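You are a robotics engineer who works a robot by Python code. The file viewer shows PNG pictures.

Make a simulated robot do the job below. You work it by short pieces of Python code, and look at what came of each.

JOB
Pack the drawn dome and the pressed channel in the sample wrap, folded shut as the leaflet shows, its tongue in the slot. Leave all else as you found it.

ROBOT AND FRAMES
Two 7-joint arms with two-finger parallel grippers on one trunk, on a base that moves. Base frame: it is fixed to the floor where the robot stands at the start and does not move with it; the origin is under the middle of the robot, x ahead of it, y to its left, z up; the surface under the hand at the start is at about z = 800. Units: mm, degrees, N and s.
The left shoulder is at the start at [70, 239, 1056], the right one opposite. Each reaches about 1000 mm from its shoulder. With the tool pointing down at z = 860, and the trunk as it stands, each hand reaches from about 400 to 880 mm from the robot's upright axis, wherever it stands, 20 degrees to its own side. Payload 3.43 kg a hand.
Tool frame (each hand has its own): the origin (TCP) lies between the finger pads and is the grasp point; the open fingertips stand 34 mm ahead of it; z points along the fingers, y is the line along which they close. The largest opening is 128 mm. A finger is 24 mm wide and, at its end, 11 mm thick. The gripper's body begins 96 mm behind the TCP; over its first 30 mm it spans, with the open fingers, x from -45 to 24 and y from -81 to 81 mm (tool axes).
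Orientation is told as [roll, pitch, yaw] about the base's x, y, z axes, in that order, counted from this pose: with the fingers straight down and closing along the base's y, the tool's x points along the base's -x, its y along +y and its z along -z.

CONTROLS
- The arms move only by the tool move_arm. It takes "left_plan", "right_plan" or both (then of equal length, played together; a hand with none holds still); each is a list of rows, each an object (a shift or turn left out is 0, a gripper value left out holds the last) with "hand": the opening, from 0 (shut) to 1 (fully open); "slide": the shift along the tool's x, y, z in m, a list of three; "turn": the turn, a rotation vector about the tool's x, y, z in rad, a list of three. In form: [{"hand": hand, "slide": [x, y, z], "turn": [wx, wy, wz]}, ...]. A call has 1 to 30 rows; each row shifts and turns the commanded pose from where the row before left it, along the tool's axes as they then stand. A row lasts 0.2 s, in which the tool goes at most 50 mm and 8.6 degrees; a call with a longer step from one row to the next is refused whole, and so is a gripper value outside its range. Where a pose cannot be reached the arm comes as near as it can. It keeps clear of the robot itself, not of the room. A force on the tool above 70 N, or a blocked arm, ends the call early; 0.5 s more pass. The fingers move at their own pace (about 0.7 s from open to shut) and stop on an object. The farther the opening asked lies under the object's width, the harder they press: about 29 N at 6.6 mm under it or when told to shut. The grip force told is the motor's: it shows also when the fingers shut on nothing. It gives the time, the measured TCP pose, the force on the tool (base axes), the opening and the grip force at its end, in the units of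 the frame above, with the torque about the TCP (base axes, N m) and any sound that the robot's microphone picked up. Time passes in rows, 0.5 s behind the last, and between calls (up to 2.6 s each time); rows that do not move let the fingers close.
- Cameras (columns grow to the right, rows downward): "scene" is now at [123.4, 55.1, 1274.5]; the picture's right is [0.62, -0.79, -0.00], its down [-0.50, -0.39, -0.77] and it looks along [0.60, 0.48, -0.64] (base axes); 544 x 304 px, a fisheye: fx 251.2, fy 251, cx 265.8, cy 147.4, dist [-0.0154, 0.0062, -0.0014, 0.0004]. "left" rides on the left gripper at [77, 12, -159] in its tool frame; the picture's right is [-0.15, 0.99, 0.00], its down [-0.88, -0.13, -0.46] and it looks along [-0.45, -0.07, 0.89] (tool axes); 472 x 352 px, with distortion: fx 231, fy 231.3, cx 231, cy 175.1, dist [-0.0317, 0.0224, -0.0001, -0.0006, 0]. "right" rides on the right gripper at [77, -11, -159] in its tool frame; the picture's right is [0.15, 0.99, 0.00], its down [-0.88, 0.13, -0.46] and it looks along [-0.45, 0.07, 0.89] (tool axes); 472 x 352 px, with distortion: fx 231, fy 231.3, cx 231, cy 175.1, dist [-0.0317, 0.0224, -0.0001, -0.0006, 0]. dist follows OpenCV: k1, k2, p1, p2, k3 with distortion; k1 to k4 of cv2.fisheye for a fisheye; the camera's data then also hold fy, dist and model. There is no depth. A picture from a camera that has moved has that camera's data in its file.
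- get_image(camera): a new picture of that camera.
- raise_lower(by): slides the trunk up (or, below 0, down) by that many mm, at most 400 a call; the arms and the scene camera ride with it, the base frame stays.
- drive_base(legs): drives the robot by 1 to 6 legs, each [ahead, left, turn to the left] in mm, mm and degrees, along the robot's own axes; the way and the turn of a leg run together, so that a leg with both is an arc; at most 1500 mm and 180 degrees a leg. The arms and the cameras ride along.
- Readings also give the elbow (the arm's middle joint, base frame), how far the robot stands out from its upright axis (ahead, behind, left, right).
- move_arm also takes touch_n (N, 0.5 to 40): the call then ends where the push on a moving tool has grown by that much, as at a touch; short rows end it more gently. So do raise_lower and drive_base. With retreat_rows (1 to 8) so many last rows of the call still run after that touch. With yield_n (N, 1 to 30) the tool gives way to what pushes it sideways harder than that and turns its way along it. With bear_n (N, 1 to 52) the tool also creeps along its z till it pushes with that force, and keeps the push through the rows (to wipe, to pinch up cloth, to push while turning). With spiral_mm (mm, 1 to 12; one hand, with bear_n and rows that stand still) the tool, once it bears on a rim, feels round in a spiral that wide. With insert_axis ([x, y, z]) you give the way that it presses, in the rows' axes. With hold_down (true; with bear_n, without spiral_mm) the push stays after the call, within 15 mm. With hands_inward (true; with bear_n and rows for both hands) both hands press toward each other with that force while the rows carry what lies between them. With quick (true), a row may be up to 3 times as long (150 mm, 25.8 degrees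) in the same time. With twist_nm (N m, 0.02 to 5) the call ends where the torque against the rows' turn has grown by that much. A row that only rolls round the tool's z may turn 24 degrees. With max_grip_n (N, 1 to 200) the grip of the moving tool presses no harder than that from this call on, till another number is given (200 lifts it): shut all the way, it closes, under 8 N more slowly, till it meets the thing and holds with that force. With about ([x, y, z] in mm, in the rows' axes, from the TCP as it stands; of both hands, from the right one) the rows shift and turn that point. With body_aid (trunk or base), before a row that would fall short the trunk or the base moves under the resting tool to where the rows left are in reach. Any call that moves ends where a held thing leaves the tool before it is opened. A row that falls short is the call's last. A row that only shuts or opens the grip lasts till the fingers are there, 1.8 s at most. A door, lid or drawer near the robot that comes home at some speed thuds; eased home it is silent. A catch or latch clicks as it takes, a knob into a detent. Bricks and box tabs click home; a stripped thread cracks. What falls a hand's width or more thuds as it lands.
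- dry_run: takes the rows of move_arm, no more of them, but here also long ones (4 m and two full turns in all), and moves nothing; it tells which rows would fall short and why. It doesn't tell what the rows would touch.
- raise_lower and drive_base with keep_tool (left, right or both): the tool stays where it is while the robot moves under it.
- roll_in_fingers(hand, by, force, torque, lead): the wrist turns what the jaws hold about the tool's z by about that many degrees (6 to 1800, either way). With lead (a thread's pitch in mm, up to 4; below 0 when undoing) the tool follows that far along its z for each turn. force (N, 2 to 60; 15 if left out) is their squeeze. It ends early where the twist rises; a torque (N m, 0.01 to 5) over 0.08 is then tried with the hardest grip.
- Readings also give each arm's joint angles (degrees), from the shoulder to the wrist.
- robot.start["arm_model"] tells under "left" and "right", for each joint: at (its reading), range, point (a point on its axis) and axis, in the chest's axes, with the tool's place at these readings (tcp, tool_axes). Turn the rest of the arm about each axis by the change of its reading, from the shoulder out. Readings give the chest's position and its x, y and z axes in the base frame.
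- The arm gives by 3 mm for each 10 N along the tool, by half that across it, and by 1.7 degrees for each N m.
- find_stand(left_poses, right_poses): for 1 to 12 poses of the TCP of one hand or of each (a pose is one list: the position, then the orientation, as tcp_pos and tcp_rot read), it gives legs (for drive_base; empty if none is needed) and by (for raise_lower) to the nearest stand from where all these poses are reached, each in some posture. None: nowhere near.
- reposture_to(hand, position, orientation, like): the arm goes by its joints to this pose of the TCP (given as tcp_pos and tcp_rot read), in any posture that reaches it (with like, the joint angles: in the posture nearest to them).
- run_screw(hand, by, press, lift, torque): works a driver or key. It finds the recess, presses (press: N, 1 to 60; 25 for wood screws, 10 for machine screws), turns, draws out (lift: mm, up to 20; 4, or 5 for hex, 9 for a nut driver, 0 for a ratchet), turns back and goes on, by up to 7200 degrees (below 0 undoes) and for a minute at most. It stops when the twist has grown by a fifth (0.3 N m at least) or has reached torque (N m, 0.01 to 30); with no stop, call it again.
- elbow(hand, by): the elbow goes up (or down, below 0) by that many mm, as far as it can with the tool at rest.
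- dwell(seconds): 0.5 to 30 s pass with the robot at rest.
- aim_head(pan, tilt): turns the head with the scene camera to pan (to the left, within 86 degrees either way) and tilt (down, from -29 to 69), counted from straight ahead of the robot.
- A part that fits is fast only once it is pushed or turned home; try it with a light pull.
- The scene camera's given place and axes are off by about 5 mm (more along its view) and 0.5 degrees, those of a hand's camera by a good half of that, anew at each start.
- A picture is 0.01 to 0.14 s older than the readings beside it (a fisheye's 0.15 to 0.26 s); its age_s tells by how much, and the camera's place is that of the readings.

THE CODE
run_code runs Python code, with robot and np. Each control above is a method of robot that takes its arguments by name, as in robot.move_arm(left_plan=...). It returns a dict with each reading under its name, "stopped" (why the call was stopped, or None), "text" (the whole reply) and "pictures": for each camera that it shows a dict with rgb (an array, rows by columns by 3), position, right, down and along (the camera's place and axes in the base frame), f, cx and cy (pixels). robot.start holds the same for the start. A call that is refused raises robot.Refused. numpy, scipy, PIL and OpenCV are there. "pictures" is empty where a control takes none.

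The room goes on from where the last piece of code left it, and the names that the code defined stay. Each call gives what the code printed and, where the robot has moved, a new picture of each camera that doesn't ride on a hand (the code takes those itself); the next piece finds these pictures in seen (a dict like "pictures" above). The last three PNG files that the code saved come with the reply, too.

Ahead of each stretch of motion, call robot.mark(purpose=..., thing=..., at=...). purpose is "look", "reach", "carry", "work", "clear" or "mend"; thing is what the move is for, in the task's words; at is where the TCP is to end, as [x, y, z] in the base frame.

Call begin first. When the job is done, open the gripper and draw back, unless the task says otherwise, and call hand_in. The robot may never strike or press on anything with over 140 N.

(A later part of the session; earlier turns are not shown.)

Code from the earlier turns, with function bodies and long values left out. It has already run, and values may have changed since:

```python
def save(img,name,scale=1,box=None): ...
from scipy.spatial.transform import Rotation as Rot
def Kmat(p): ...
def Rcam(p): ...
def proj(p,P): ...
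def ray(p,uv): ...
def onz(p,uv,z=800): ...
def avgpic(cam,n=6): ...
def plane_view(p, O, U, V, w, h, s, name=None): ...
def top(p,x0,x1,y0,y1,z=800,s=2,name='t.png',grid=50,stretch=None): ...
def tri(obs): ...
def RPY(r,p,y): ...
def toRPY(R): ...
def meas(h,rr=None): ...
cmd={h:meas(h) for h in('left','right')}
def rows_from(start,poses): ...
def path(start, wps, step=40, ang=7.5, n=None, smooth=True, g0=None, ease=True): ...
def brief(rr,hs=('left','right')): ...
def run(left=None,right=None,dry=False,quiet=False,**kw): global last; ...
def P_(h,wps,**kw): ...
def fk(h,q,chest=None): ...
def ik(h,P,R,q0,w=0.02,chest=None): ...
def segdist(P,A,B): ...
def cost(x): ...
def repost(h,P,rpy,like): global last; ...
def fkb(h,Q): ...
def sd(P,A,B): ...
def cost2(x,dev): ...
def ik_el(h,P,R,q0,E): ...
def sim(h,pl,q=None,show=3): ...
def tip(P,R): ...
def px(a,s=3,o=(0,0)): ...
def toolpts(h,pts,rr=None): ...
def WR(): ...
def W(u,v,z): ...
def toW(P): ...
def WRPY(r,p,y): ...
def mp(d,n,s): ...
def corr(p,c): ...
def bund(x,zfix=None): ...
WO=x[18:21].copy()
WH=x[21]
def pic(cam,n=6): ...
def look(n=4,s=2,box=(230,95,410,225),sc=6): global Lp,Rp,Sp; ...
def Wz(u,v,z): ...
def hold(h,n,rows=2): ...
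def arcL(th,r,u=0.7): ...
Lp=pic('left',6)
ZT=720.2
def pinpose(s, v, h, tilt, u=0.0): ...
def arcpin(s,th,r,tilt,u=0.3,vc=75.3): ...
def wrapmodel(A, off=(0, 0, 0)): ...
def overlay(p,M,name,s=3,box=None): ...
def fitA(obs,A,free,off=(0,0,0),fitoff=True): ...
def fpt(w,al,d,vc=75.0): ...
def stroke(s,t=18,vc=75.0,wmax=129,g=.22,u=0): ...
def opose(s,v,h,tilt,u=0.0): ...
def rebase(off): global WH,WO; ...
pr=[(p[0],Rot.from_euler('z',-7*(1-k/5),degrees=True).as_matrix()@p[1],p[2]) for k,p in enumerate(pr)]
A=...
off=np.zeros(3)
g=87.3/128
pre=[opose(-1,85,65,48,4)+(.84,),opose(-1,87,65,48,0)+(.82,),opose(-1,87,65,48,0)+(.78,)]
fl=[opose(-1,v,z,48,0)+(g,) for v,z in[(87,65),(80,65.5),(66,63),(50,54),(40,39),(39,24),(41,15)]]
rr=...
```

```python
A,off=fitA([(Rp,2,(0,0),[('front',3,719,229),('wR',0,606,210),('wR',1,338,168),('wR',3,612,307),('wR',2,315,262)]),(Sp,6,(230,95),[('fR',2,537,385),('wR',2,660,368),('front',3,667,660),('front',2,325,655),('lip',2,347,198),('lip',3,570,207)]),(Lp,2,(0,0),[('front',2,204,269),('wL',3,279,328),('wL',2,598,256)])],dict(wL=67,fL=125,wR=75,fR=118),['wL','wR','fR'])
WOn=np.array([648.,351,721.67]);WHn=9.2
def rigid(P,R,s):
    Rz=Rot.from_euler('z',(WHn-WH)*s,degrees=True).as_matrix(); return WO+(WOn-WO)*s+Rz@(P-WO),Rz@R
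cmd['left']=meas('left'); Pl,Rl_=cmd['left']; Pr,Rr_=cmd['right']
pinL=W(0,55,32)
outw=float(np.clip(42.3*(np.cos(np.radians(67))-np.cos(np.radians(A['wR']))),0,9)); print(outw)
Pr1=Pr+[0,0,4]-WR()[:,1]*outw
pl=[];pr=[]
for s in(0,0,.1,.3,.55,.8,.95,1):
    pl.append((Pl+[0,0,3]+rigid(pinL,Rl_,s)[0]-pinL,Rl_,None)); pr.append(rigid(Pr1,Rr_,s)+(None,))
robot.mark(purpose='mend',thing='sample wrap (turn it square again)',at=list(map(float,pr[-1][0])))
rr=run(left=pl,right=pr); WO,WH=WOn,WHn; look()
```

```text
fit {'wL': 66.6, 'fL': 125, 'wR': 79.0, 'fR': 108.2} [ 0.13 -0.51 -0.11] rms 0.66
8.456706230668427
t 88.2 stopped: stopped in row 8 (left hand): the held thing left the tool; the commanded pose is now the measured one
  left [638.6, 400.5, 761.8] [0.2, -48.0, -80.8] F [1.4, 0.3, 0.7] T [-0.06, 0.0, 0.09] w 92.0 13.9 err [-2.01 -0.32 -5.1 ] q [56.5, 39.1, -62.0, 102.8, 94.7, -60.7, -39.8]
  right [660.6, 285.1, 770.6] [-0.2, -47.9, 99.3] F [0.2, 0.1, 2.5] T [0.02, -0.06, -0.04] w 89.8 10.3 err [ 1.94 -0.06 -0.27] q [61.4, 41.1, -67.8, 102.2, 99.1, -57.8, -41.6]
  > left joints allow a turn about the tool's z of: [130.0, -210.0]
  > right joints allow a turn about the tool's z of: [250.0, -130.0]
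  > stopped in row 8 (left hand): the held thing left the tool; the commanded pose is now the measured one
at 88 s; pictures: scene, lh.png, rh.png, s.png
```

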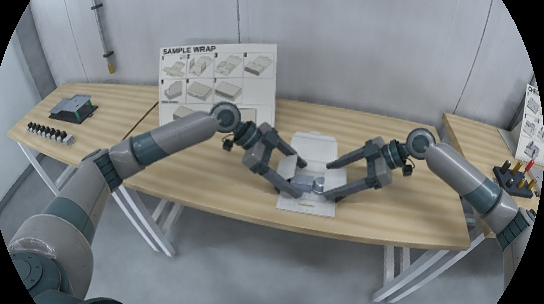

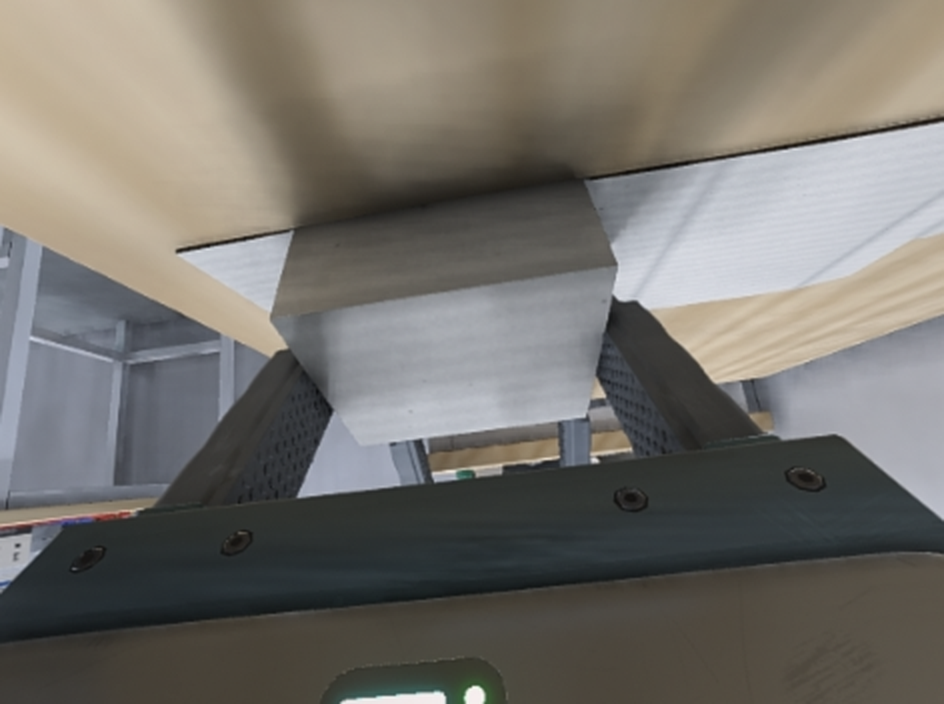

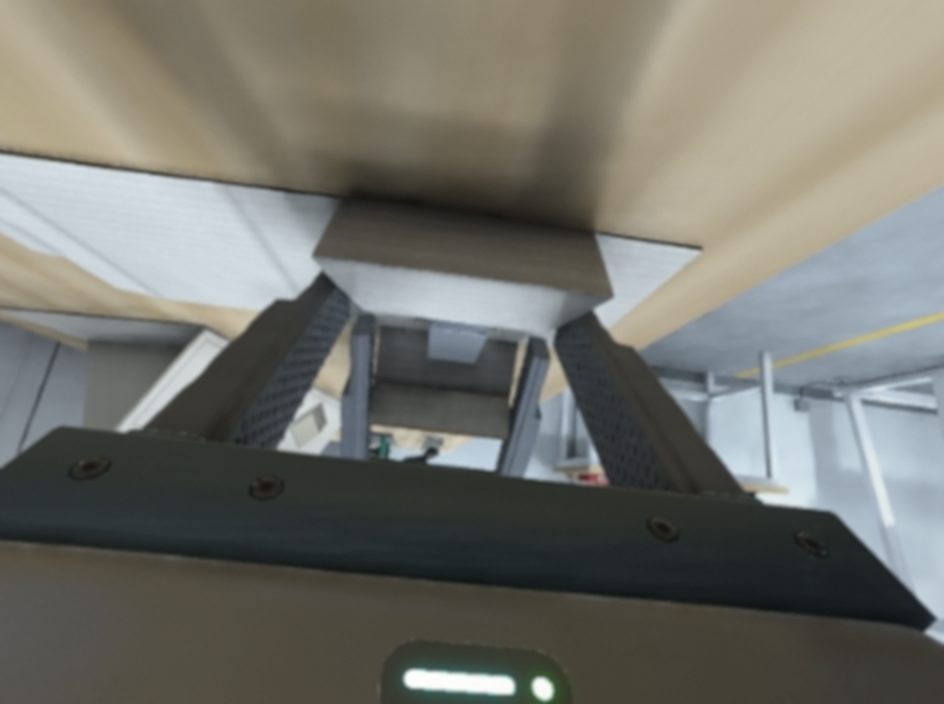

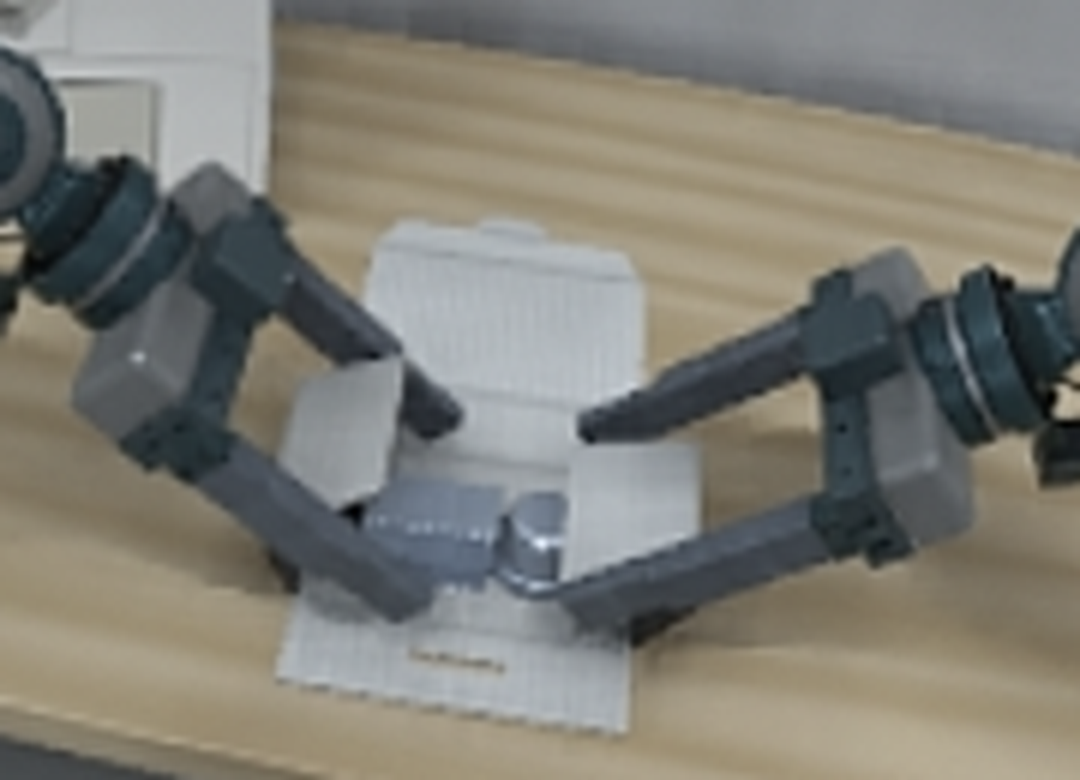

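```python
A,off=fitA([(Rp,2,(0,0),[('front',3,703,249),('wR',0,595,232),('wR',1,341,199),('wR',3,613,297),('wR',2,313,257)]),(Sp,6,(230,95),[('fR',2,570,450),('wR',2,698,443),('fL',2,402,357),('fL',3,386,487),('front',3,629,732),('front',2,276,680),('lip',2,400,223),('lip',3,626,252)]),(Lp,2,(0,0),[('front',2,176,253),('wL',3,271,318),('wL',2,617,264),('fL',3,361,444),('fL',2,586,417)])],dict(wL=67,fL=90,wR=65,fR=118),['wL','fL','wR','fR'])
rebase(off); off=np.zeros(3)
def Rv_(a): return Rot.from_rotvec(WR()[:,1]*np.radians(a)).as_matrix()
def padpose(u,v,h,rho,gmm,side=1,tilt=0):
    # right hand, closing along u; bottom edge of the near (side=1) or far (side=-1) pad at (u,v,ZT+h); rho>0: top leans to the robot
    R=Rv_(-rho)@WRPY(0,-tilt,90); return (Wz(u,v,ZT+h)-R@np.array([0,side*gmm/2,34.]),R,gmm/128)
robot.mark(purpose='reach',thing='front wall of the sample wrap',at=list(map(float,padpose(-99,-35,4,3,50)[0])))
Pl,Rl_=cmd['left'];Pr,Rr_=cmd['right']
pl=[(Pl+[0,0,2],Rl_,.85)]+[opose(1,v,z,t)+(gg,) for v,z,t,gg in[(32,22,45,.85),(27,36,40,.85),(22,42,35,.85),(18,42,30,.85),(17,41,28,.85),(17,39,28,.6),(17,37,28,.35),(18,35,28,.12),(19,32,28,.02),(20,29,28,.0)]]
pr=[(Pr+[0,0,2],Rr_,.85)]+[opose(-1,v,z,t)+(gg,) for v,z,t,gg in[(42,32,43,.85),(34,46,35,.85)]]
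pr+=path(pr[-1][:2],[opose(-1,32,50,22,-20)+(.8,),padpose(-99,-35,30,3,50,tilt=4)[:2]+(.42,),padpose(-99,-35,4,3,50)],n=10,g0=.85)
rr=run(left=pl,right=pr,dry=True)
if 'every row' in rr['text']:
    rr=run(left=pl,right=pr); look()
```

```text
fit {'wL': 65.3, 'fL': 79.7, 'wR': 58.7, 'fR': 130.6} [-1.46  2.46  1.73] rms 0.59
WO [646.17 353.19 721.67] WH 10.933110690622902
every row is in reach
t 91.5 stopped: None
  left [639.2, 378.1, 785.2] [-0.2, -28.1, -78.8] F [0.5, -0.5, 0.4] T [0.01, 0.03, 0.02] w 0.0 22.9 err [-2.16  0.    0.35] q [69.3, 31.7, -70.1, 104.5, 84.2, -75.9, -19.9]
  right [577.1, 304.4, 758.9] [-3.2, 0.2, 101.0] F [1.3, -0.8, 0.4] T [-0.02, 0.01, 0.04] w 48.8 0.0 err [-1.27 -0.05 -0.56] q [82.0, 21.7, -89.8, 113.3, 78.7, -90.5, -0.6]
  > left joints allow a turn about the tool's z of: [150.0, -190.0]
  > right joints allow a turn about the tool's z of: [180.0, -170.0]
at 92 s; pictures: scene, lh.png, rh.png, s.png
```

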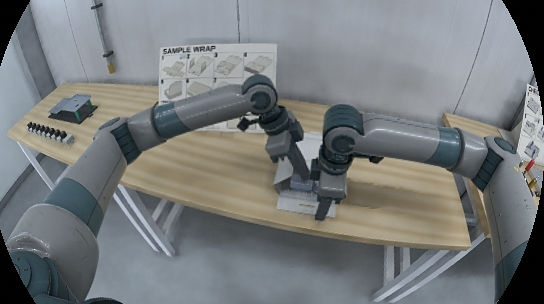

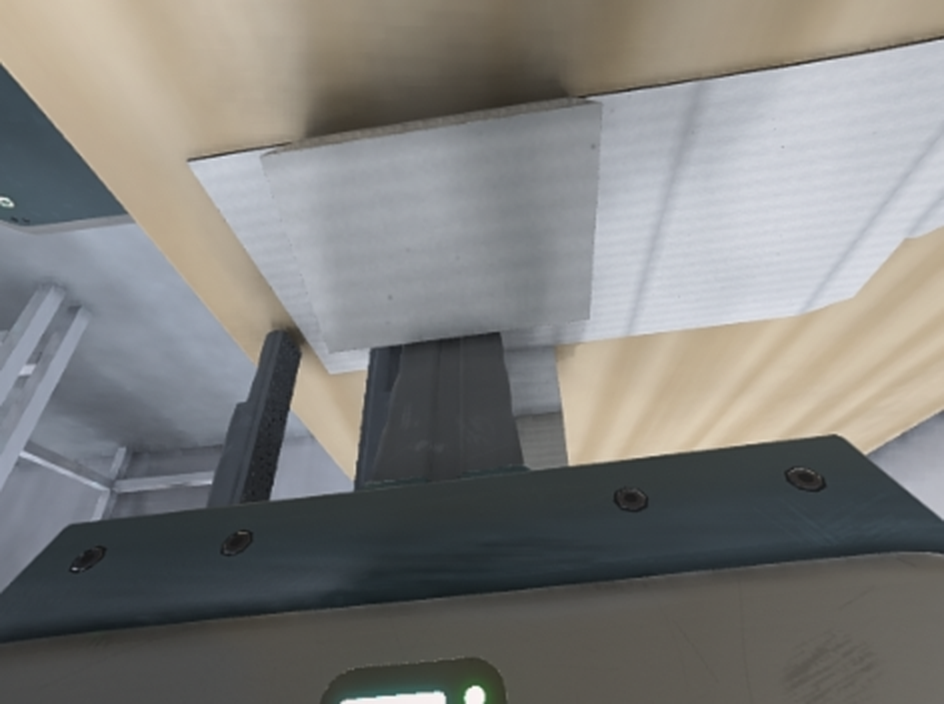

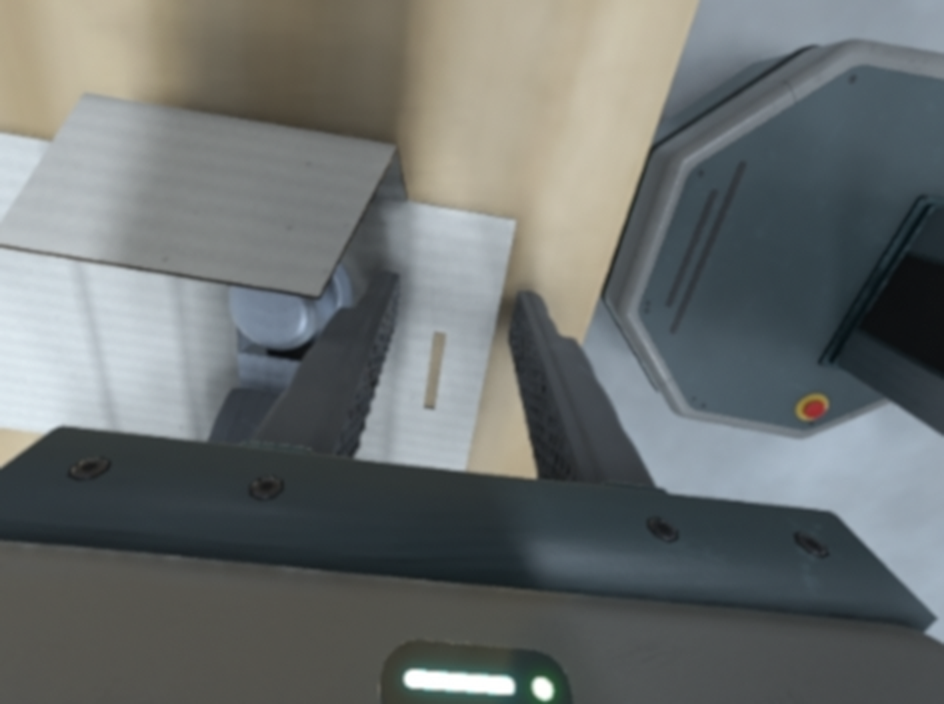

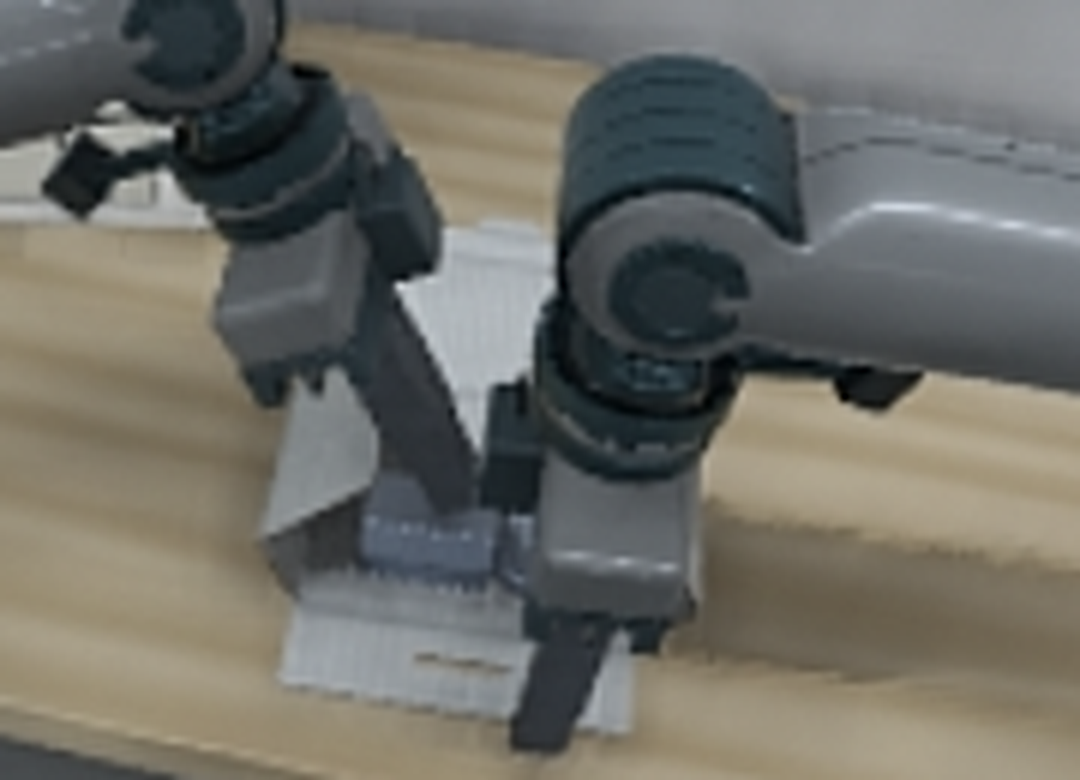

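```python
A,off=fitA([(Rp,2,(0,0),[('front',3,516,220),('wR',0,408,201),('wR',3,395,145),('wR',2,85,94),('fR',3,319,296)]),(Sp,6,(230,95),[('wL',3,258,540),('front',3,632,735),('front',2,279,685)]),(Lp,2,(0,0),[('front',2,188,161),('wL',3,260,155),('wL',2,603,101),('fL',3,329,352),('fL',2,589,319),('lip',2,908,237) if 0 else ('lip',3,854,297)])],dict(wL=65,fL=65,wR=65,fR=65),['wL','fL','wR','fR'])
rebase(off); off=np.zeros(3); M=wrapmodel(A); print(toW(M['fR']),toW(M['fL']))
robot.mark(purpose='work',thing='sample wrap (hold it down by the channel)',at=list(map(float,cmd['left'][0]-[0,0,5])))
rr=hold('left',20,rows=3)
robot.mark(purpose='reach',thing='front wall of the sample wrap',at=list(map(float,padpose(-97,-32,0.3,3,50)[0])))
rr=run(right=[padpose(-97.5,-32,1.5,3,50),padpose(-97,-32,0.3,3,50),padpose(-97,-32,0.3,3,50),padpose(-97,-32,0.3,3,50)]); brief(rr,['left'])
```

```text
fit {'wL': 64.8, 'fL': 74.3, 'wR': 60.0, 'fR': 64.8} [ 0.71  0.2  -0.05] rms 0.93
WO [646.83 353.52 721.67] WH 10.88718383012499
[[-49.7  -97.15  36.63]
 [ 49.7  -97.15  36.63]
 [ 41.2  -62.79  86.07]
 [-41.2  -62.79  86.07]] [[-49.7   94.01  38.27]
 [ 49.7   94.01  38.27]
 [ 41.2   48.51  77.69]
 [-41.2   48.51  77.69]]
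t 92.4 stopped: None
  left [640.1, 378.2, 781.9] [0.2, -28.6, -79.0] F [-2.6, 1.8, 19.8] T [-0.05, 0.05, -0.03] w 0.0 22.7 err [-1.26  0.1  -2.95] q [68.7, 31.8, -70.1, 104.4, 83.8, -75.2, -20.5]
  > left_mean force: [-0.68, 0.54, 8.91]
  > right_mean force: [-0.23, 0.05, -0.47]
  > left joints allow a turn about the tool's z of: [150.0, -190.0]
t 93.9 stopped: None
  right [580.6, 308.8, 757.0] [-3.0, 0.2, 101.1] F [-1.1, -1.5, 1.9] T [-0.01, 0.1, 0.06] w 49.4 0.7 err [0.21 0.64 1.24] q [81.7, 21.2, -90.0, 112.0, 78.5, -90.2, -1.3]
  > left_mean force: [-2.91, 1.32, 20.44]
  > right_mean force: [-0.78, -0.27, 1.02]
  > right joints allow a turn about the tool's z of: [180.0, -170.0]
t 93.9 stopped: None
  left [640.2, 378.2, 781.9] [0.1, -28.6, -78.9] F [-1.7, 1.3, 20.7] T [-0.09, 0.06, 0.02] w 0.0 22.6 err [0.1 0.  0. ] q [68.7, 31.8, -70.0, 104.3, 84.0, -75.3, -20.6]
  > left_mean force: [-2.91, 1.32, 20.44]
  > right_mean force: [-0.78, -0.27, 1.02]
  > right joints allow a turn about the tool's z of: [180.0, -170.0]
at 94 s; pictures: scene
```

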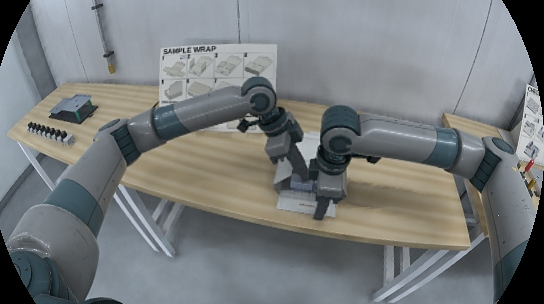

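```python
robot.mark(purpose='work',thing='front wall of the sample wrap (fold up)',at=list(map(float,padpose(-34,-32,22,12,50)[0])))
rr=run(right=[padpose(-95,-32,0.3,3,50)]+[padpose(-93.2,-32,0.3,3,50)]*4); brief(rr,['left'])
```

```text
t 95.0 stopped: None
  right [584.8, 307.7, 756.6] [-3.0, 0.2, 101.1] F [-3.5, -0.6, 0.9] T [0.0, 0.1, -0.03] w 49.6 1.0 err [ 0.68 -1.17  0.84] q [81.7, 21.2, -89.9, 111.4, 78.6, -90.1, -1.9]
  > left_mean force: [-2.18, 1.24, 19.44]
  > right_mean force: [-2.33, -0.25, 0.96]
  > right joints allow a turn about the tool's z of: [180.0, -170.0]
t 95.0 stopped: None
  left [640.2, 378.2, 781.9] [0.1, -28.6, -78.9] F [-0.9, 1.3, 19.8] T [-0.06, 0.03, -0.05] w 0.0 22.7 err [0.1 0.  0. ] q [68.7, 31.8, -70.0, 104.3, 84.0, -75.2, -20.6]
  > left_mean force: [-2.18, 1.24, 19.44]
  > right_mean force: [-2.33, -0.25, 0.96]
  > right joints allow a turn about the tool's z of: [180.0, -170.0]
at 95 s; pictures: scene
```

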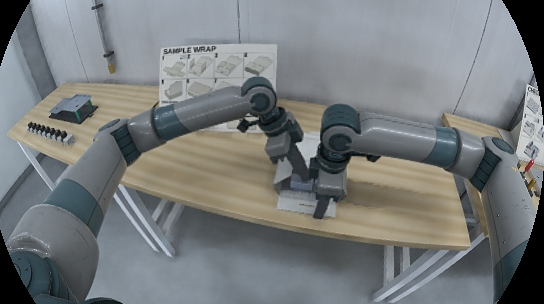

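```python
def fa(th,r,rho): return padpose(-52.2-r*np.cos(np.radians(th)),-32,0.3+r*np.sin(np.radians(th)),rho,50)
pr=[fa(*a) for a in[(0,39.8,3),(1.5,39.6,3),(5,39.5,4),(11,39.5,6),(19,39.4,8),(28,39.2,10),(38,38.8,12),(50,37,12),(63,34,12),(76,30,12),(86,27,12)]]
rr=run(right=pr+[pr[-1]]*2); brief(rr,['left']); look()
```

```text
t 97.7 stopped: None
  right [617.5, 314.4, 785.8] [-11.9, 0.3, 100.9] F [0.6, -0.1, -0.3] T [0.01, -0.02, 0.0] w 48.9 0.0 err [ 0.66 -0.77 -0.09] q [84.6, 21.2, -89.6, 112.4, 72.7, -90.5, -0.9]
  > left_mean force: [-2.39, 0.84, 19.12]
  > right_mean force: [0.18, -0.14, 0.1]
  > right joints allow a turn about the tool's z of: [180.0, -170.0]
t 97.7 stopped: None
  left [640.5, 378.2, 781.9] [0.1, -28.6, -78.9] F [-3.3, 0.1, 19.6] T [-0.06, 0.04, 0.0] w 0.0 22.8 err [0.4 0.  0. ] q [68.7, 31.8, -70.0, 104.3, 83.9, -75.2, -20.5]
  > left_mean force: [-2.39, 0.84, 19.12]
  > right_mean force: [0.18, -0.14, 0.1]
  > right joints allow a turn about the tool's z of: [180.0, -170.0]
at 98 s; pictures: scene, lh.png, rh.png, s.png
```

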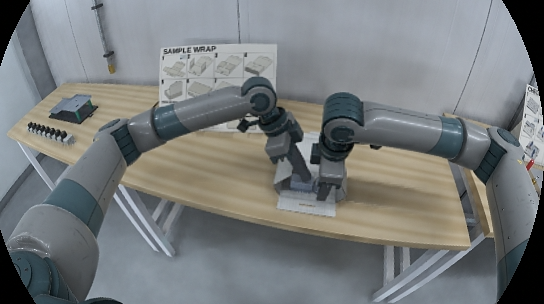

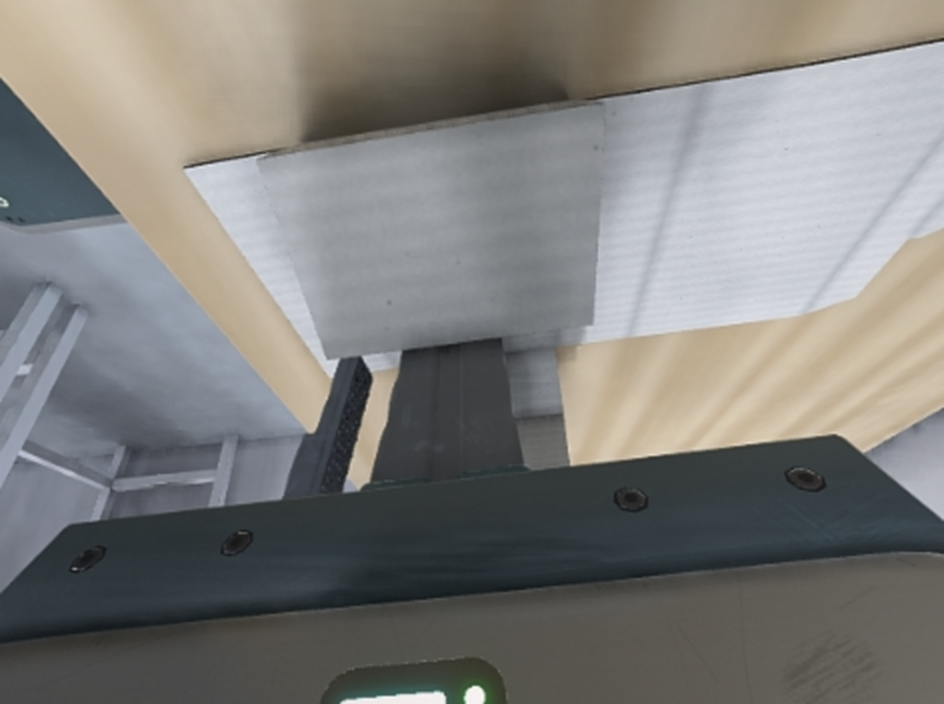

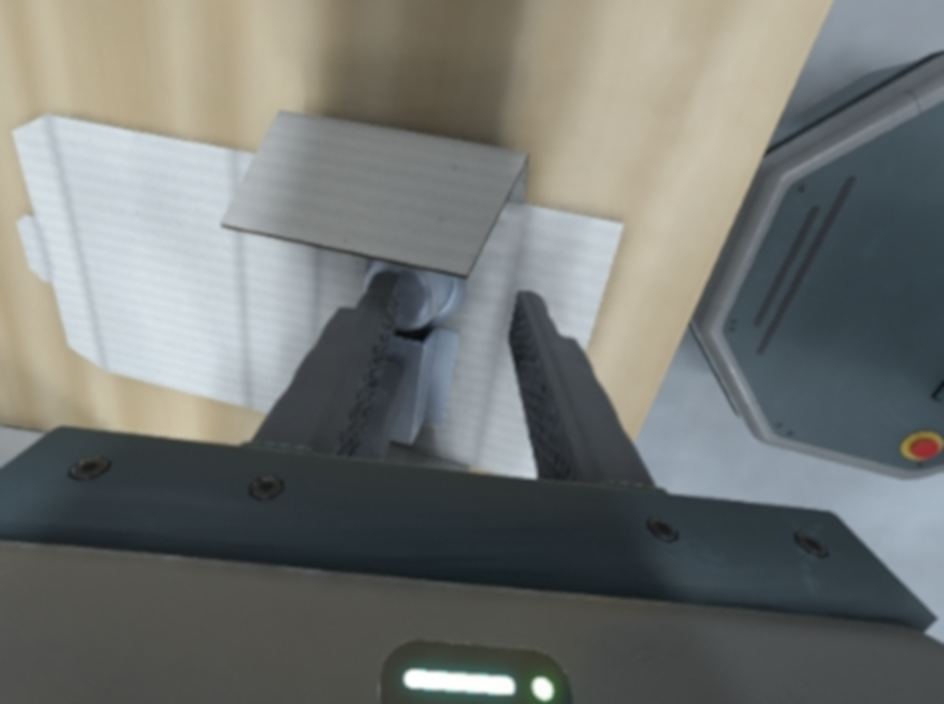

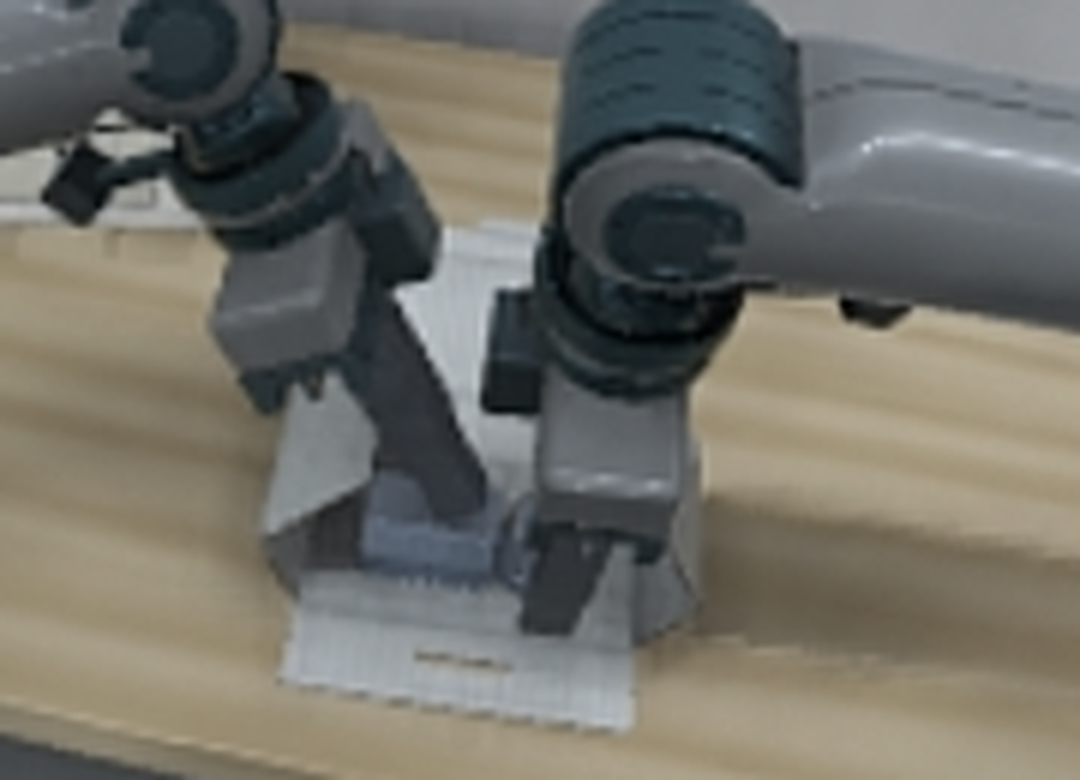

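```python
A,off=fitA([(Rp,2,(0,0),[('front',3,624,224),('wR',0,526,203),('wR',3,528,155),('wR',2,280,110),('fR',3,467,276),('fR',2,221,225),('lip',0,49,115),('lip',3,12,131),('lip',2,67,346),('lip',1,106,371)]),(Sp,6,(230,95),[('wL',3,258,540),('front',3,633,728),('front',2,279,682)]),(Lp,2,(0,0),[('front',2,184,168),('wL',3,256,158),('wL',2,605,103),('fL',3,327,359),('fL',2,593,324),('lip',3,854,297)])],A,['wL','fL','wR','fR'])
rebase(off); off=np.zeros(3)
E=toW(onz(Rp,px([(830,2),(765,160),(692,330),(645,445)],2),ZT)); print(E); print(toW(onz(Lp,px([(0,65),(122,218),(313,433)],2),ZT)))
def cpose(s,u,v,h,tilt=0,rho=0):
    # fingertips' middle at (u,v,ZT+h), closing along u; s=+1 left hand, -1 right hand
    R=Rv_(-rho)@WRPY(0,-tilt,-90*s); return (Wz(u,v,ZT+h)-34*R[:,2],R)
DU=-52
for rho in(28,35):
  rr=run(left=[(cmd['left'][0]+WR()[:,0]*DU+[0,0,5],cmd['left'][1])],right=[cpose(-1,0,-92,14),cpose(-1,DU,-92,14),padpose(DU-100,-60,20,rho,50),padpose(DU-90,-25,-14,rho,50),padpose(DU-52,-25,25,15,50),padpose(DU-30,-25,21,15,50)],dry=True)
```

```text
fit {'wL': 63.6, 'fL': 74.0, 'wR': 60.2, 'fR': 64.2} [-1.01 -0.4   0.03] rms 0.88
WO [645.91 352.94 721.67] WH 10.912578557923426
[[-140.8  -161.22   -1.47]
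 [-141.2  -109.25   -1.47]
 [-139.47  -32.56   -1.47]
 [-139.31   36.49   -1.47]]
[[-127.43  114.72   -1.47]
 [-133.88   57.62   -1.47]
 [-139.59 -156.88   -1.47]]
every row is in reach
right hand would fall short: row 3 (row 3: joint 4 at its end (1 is at the shoulder); short by 4.0 mm and 1.0 degrees; another posture of the arm reaches the last pose; with body_aid the robot looks for a place from which the rows are in reach)
at 98 s; pictures: scene
```

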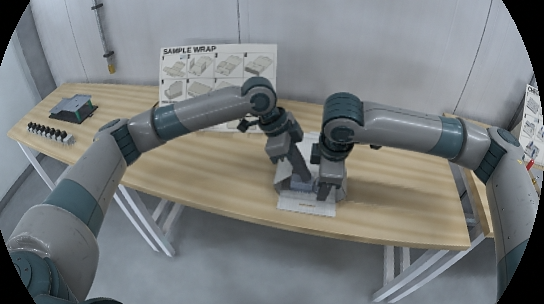

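```python
DU=-60
robot.mark(purpose='carry',thing='sample wrap (slide its front wall over the bench edge)',at=list(map(float,cpose(-1,DU,-93,14)[0])))
pr=[cpose(-1,-22,-32,38,0,7)+(.55,),cpose(-1,-8,-33,38,0,2)+(.75,),cpose(-1,0,-42,37)+(.9,),cpose(-1,0,-62,32)+(.9,),cpose(-1,0,-84,21)+(.88,),cpose(-1,0,-93,14)+(.86,),cpose(-1,0,-93,14)+(.82,),cpose(-1,0,-93,14)+(96.5/128,)]
rr=run(right=pr)
Pl,Rl_=cmd['left']
S_=(0,0.08,.28,.55,.8,.95,1)
pl=[(Pl+[0,0,10]+WR()[:,0]*DU*s,Rl_,None) for s in S_]
pr=[cpose(-1,DU*s,-93,14)+(None,) for s in S_]
if not rr['stopped']:
    rr=run(left=pl,right=pr); WO=W(DU,0,0)
    cmd['left']=meas('left'); rr=hold('left',18,rows=3)
look()
```

```text
t 100.1 stopped: None
  right [664.8, 261.0, 767.6] [-0.2, 0.0, 101.0] F [2.2, 1.9, 0.7] T [-0.04, 0.09, 0.0] w 97.6 7.8 err [ 1.28 -0.62 -0.6 ] q [83.2, 26.4, -88.2, 100.2, 83.4, -89.7, -18.3]
  > left_mean force: [-2.55, 1.43, 19.81]
  > right_mean force: [1.52, 0.23, 0.13]
  > right joints allow a turn about the tool's z of: [190.0, -150.0]
t 102.3 stopped: None
  left [581.9, 367.9, 783.3] [-0.1, -28.1, -78.8] F [0.7, 0.1, 2.8] T [0.0, 0.02, 0.0] w 0.0 22.5 err [ 0.72  1.06 -8.6 ] q [67.2, 34.2, -70.5, 116.0, 80.7, -75.9, -11.0]
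  right [604.8, 249.8, 768.2] [-0.2, 0.0, 101.0] F [-0.6, -0.2, 0.2] T [0.04, -0.01, -0.07] w 97.6 5.8 err [ 0.2  -0.46  0.  ] q [82.3, 29.1, -88.1, 112.2, 82.6, -90.8, -9.0]
  > left joints allow a turn about the tool's z of: [160.0, -190.0]
  > right joints allow a turn about the tool's z of: [180.0, -160.0]
t 103.1 stopped: None
  left [581.5, 367.7, 782.9] [0.1, -28.3, -78.9] F [-0.9, 2.0, 17.3] T [-0.07, 0.02, -0.02] w 0.0 23.2 err [-0.4 -0.2 -0.4] q [66.9, 34.3, -70.4, 116.0, 80.6, -75.5, -11.4]
  > left_mean force: [-0.9, 1.07, 10.79]
  > right_mean force: [2.06, -0.35, 0.01]
  > left joints allow a turn about the tool's z of: [160.0, -190.0]
at 103 s; pictures: scene, lh.png, rh.png, s.png
```

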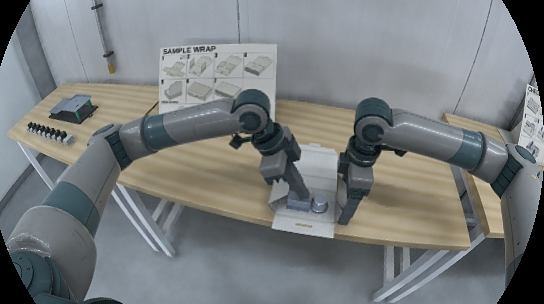

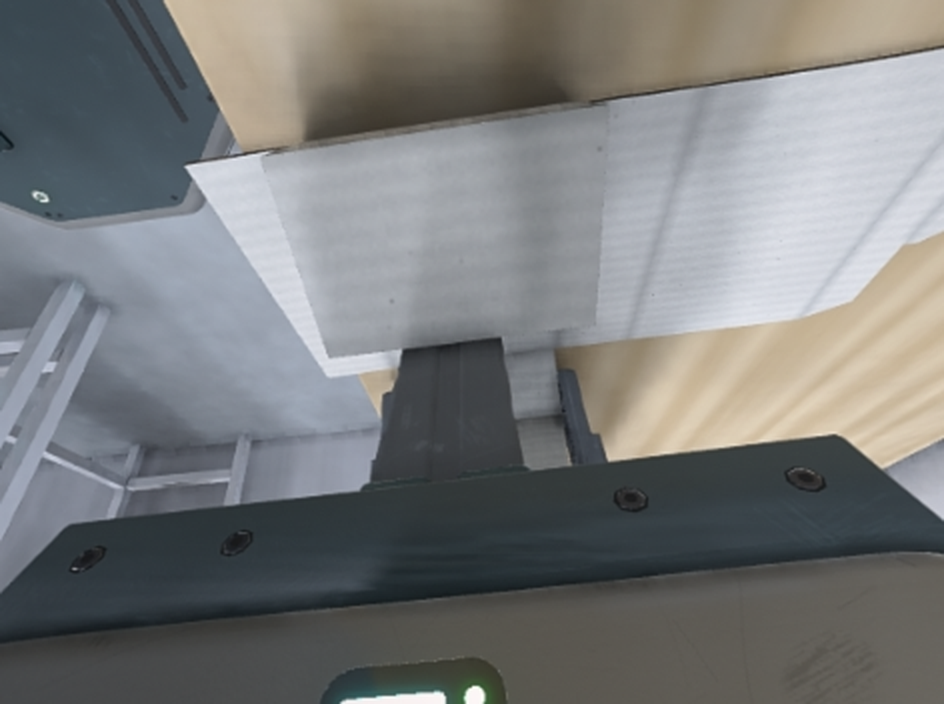

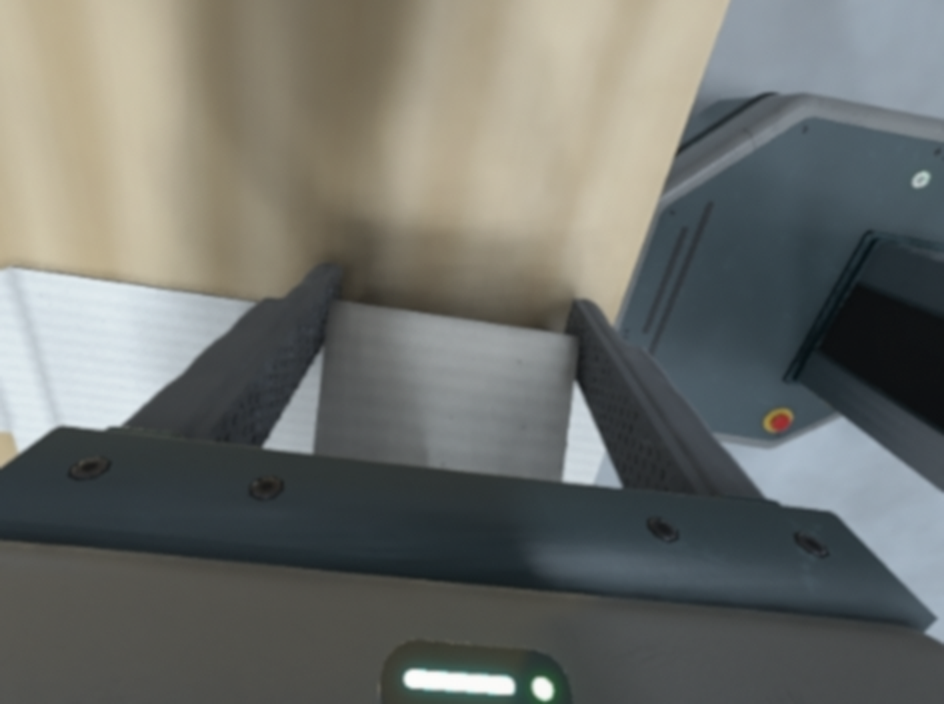

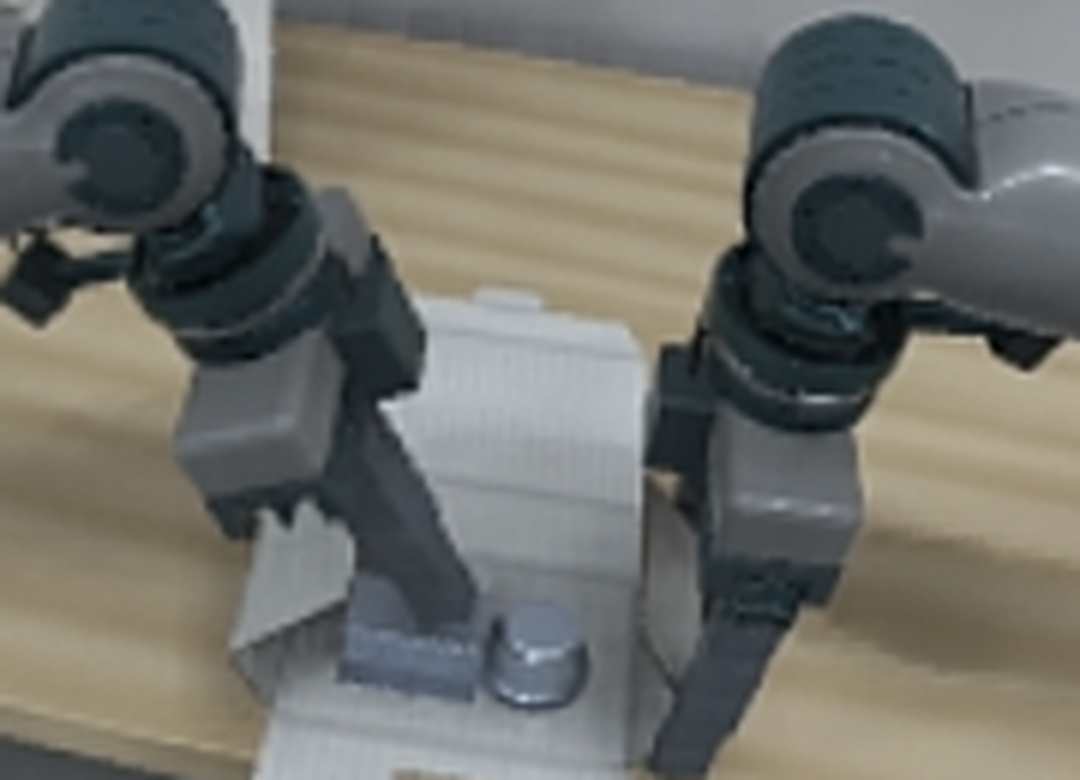

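```python
A,off=fitA([(Lp,2,(0,0),[('front',2,185,165),('front',3,329,377),('wL',3,262,155),('wL',2,609,105),('fL',3,328,357),('fL',2,596,324),('lip',3,851,300)]),(Sp,6,(230,95),[('wL',3,229,650),('lip',3,622,325),('lip',0,643,360)]),(Rp,2,(0,0),[('lip',0,12,268)])],A,['wL','fL'])
rebase(off); off=np.zeros(3)
V=-30
pr=[cpose(-1,0,-96,14)+(.84,),cpose(-1,0,-112,14)+(.84,),cpose(-1,-10,-120,14,0,4)+(.82,),cpose(-1,-38,-121,16,0,11)+(.72,),cpose(-1,-68,-119,19,0,18)+(.55,),cpose(-1,-88,-108,20,0,24)+(.4,),padpose(-113,-80,7,26,50),padpose(-110,-48,5,27,50)]
pr+=[padpose(u,V,h,rho,50) for u,h,rho in[(-101,-6,27),(-91,-13.5,27),(-87.5,-14,27),(-86,-9,27),(-83.2,0,27),(-75.5,11.4,27),(-65.5,21,26),(-59,24,23),(-53,25,20),(-48.5,24.7,18)]]
robot.mark(purpose='work',thing='front wall of the sample wrap (fold up)',at=list(map(float,pr[-1][0])))
rr=run(right=pr,dry=True)
if 'every row' in rr['text']:
    rr=run(right=pr+[pr[-1]]*2); brief(rr,['left']); look(box=(230,120,410,250))
```

```text
fit {'wL': 63.3, 'fL': 73.3, 'wR': 60.2, 'fR': 64.2} [ 0.29 -0.56 -0.88] rms 0.88
WO [587.39 341.08 721.67] WH 10.031813247270762
right hand would fall short: row 6 (row 6: joint 4 at its end (1 is at the shoulder); short by 6.0 mm and 1.0 degrees; another posture of the arm reaches the last pose; with body_aid the robot looks for a place from which the rows are in reach)
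at 103 s; pictures: scene
```

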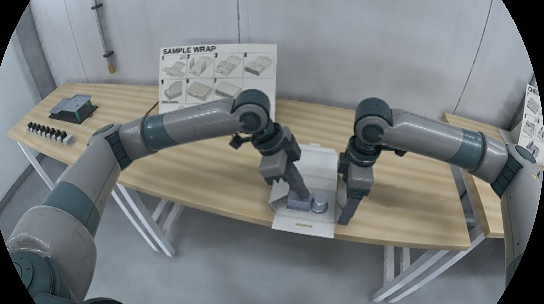

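```python
pr=[cpose(-1,0,-96,14)+(.84,),cpose(-1,0,-112,14)+(.84,),cpose(-1,-10,-120,14,0,2)+(.82,),cpose(-1,-38,-121,15,0,5)+(.72,),cpose(-1,-68,-119,16,0,9)+(.55,),cpose(-1,-90,-108,17,0,13)+(.4,),padpose(-114,-80,9,18,50),padpose(-110,-48,5,23,50)]
pr+=[padpose(u,V,h,rho,50) for u,h,rho in[(-101,-6,26),(-91,-13.5,27),(-87.5,-14,27),(-86,-9,27),(-83.2,0,27),(-75.5,11.4,27),(-65.5,21,26),(-59,24,23),(-53,25,20),(-48.5,24.7,18)]]
rr=run(right=pr,dry=True)
if 'every row' in rr['text']:
    rr=run(right=pr+[pr[-1]]*2); brief(rr,['left']); look(box=(230,120,410,250))
```

```text
every row is in reach
t 107.2 stopped: None
  right [557.1, 307.2, 786.2] [-18.0, -0.1, 100.3] F [-4.1, -1.5, 0.3] T [-0.04, 0.19, 0.0] w 51.4 1.3 err [-0.82  1.8   1.24] q [86.2, 20.6, -93.8, 126.3, 66.6, -92.5, 14.7]
  > left_mean force: [0.9, 1.15, 19.15]
  > right_mean force: [-3.29, -1.14, 1.58]
  > right joints allow a turn about the tool's z of: [170.0, -200.0]
t 107.2 stopped: None
  left [582.1, 368.0, 782.8] [0.3, -28.5, -78.8] F [1.2, 0.9, 18.0] T [-0.07, -0.03, 0.01] w 0.0 23.0 err [ 0.6  0.3 -0.1] q [66.9, 34.4, -70.3, 115.9, 80.5, -75.4, -11.4]
  > left_mean force: [0.9, 1.15, 19.15]
  > right_mean force: [-3.29, -1.14, 1.58]
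  > right joints allow a turn about the tool's z of: [170.0, -200.0]
at 107 s; pictures: scene, lh.png, rh.png, s.png
```

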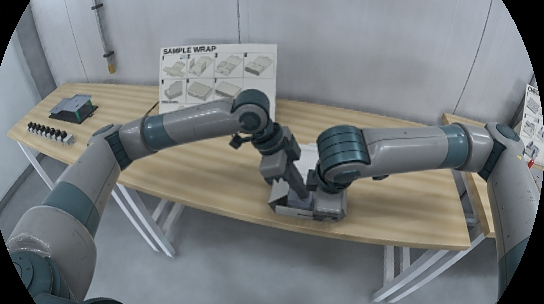

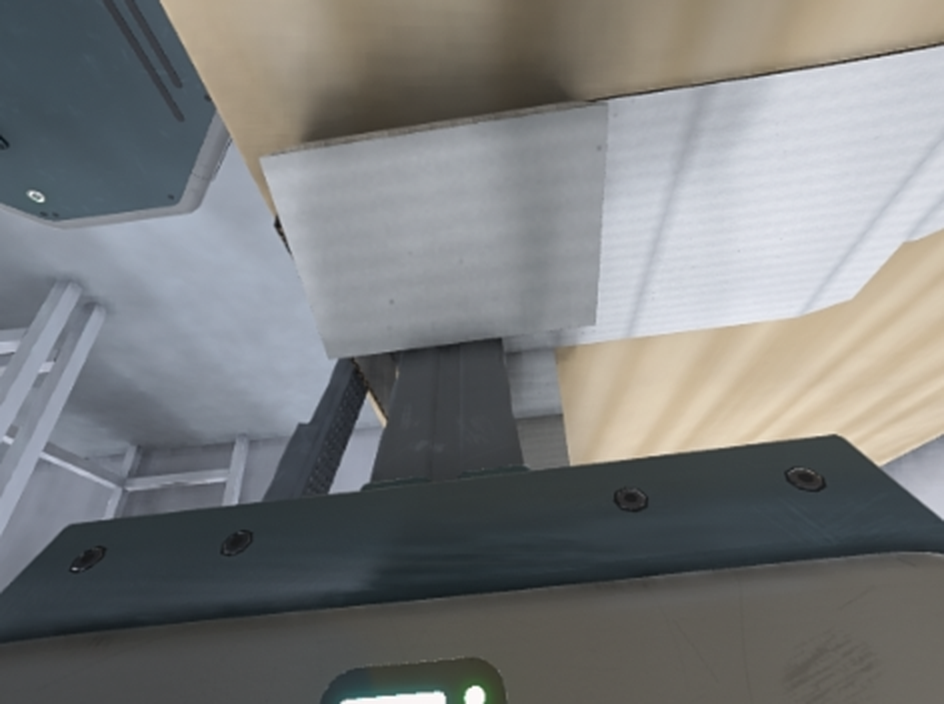

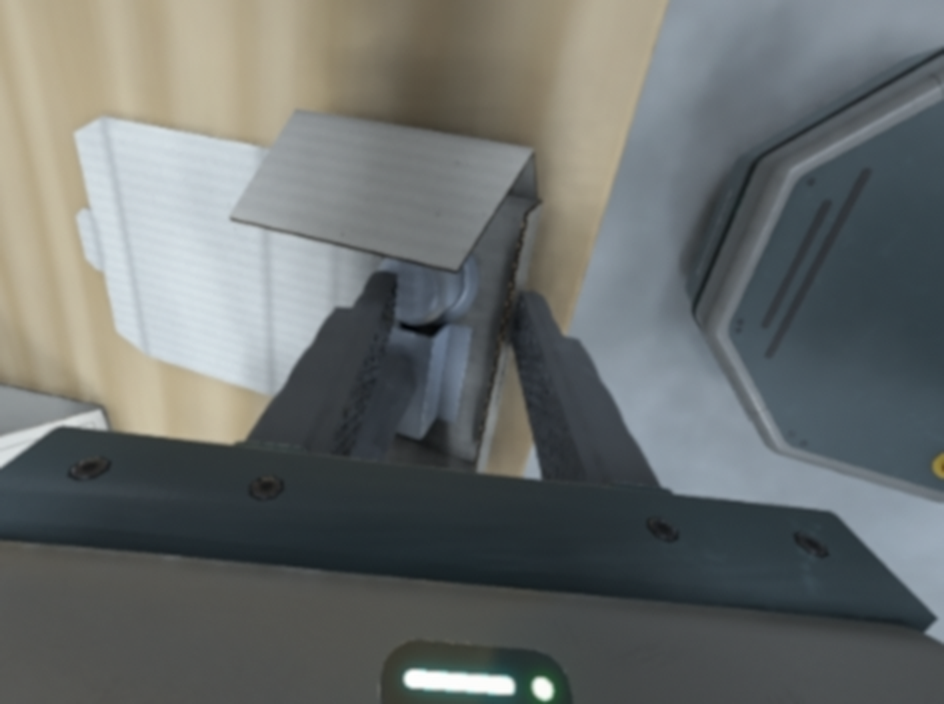

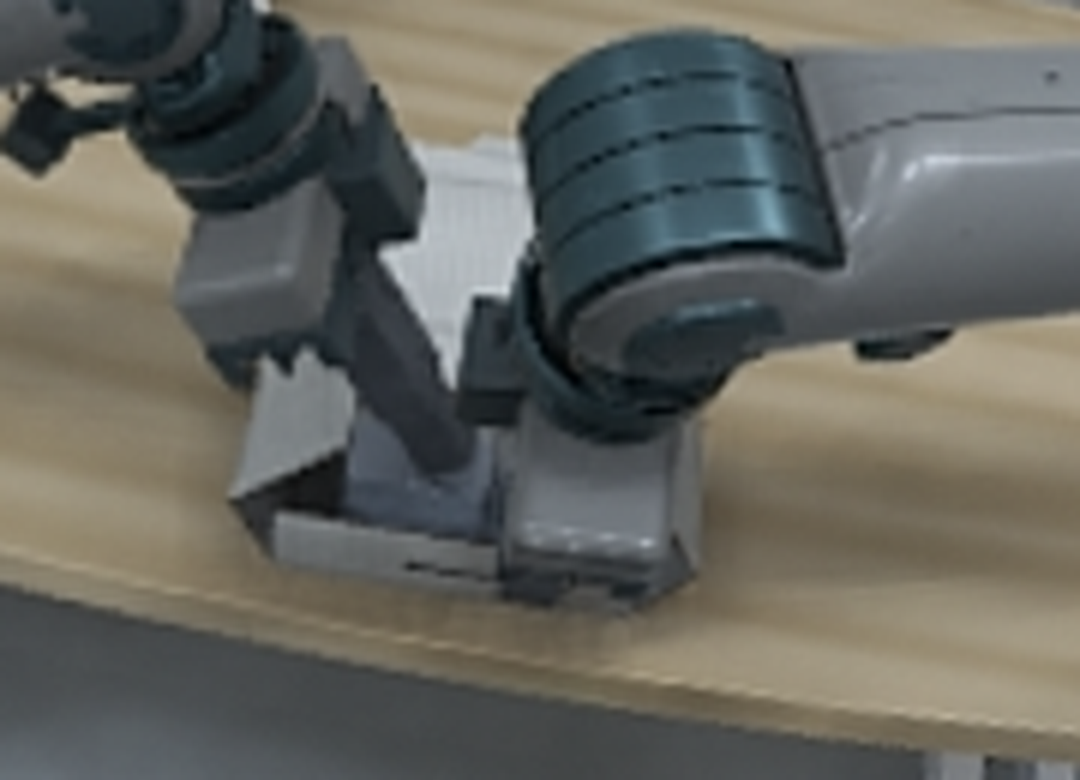

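```python
pr=[padpose(u,V,h,18,50) for u,h in[(-43,25),(-37,23.7),(-32,21.5),(-29,19.7)]]
robot.mark(purpose='work',thing='front wall of the sample wrap (crease it)',at=list(map(float,pr[-1][0])))
rr=run(right=pr+[pr[-1]]*2,touch_n=10); brief(rr,['left']); look(box=(230,120,410,250))
```

```text
t 109.3 stopped: stopped in row 6 (right hand): the force on the tool changed by as much as was asked; the commanded pose now lies on the row's line, as far along as the tool got
  right [571.2, 309.2, 783.6] [-16.9, 0.0, 100.2] F [-3.0, -2.5, 1.5] T [-0.08, 0.19, 0.06] w 51.5 1.9 err [-5.93  0.4   3.64] q [86.0, 21.1, -93.5, 123.3, 67.5, -91.2, 11.3]
  > left_mean force: [2.3, 1.15, 17.54]
  > right_mean force: [-10.58, -2.67, 6.47]
  > right joints allow a turn about the tool's z of: [170.0, -190.0]
  > stopped in row 6 (right hand): the force on the tool changed by as much as was asked; the commanded pose now lies on the row's line, as far along as the tool got
t 109.3 stopped: stopped in row 6 (right hand): the force on the tool changed by as much as was asked; the commanded pose now lies on the row's line, as far along as the tool got
  left [582.4, 368.0, 782.8] [0.3, -28.5, -78.8] F [1.1, 1.1, 18.8] T [-0.07, -0.04, 0.0] w 0.0 22.9 err [ 0.9  0.3 -0.1] q [66.9, 34.3, -70.3, 115.9, 80.5, -75.4, -11.4]
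  > left_mean force: [2.3, 1.15, 17.54]
  > right_mean force: [-10.58, -2.67, 6.47]
  > right joints allow a turn about the tool's z of: [170.0, -190.0]
  > stopped in row 6 (right hand): the force on the tool changed by as much as was asked; the commanded pose now lies on the row's line, as far along as the tool got
at 109 s; pictures: scene, lh.png, rh.png, s.png
```

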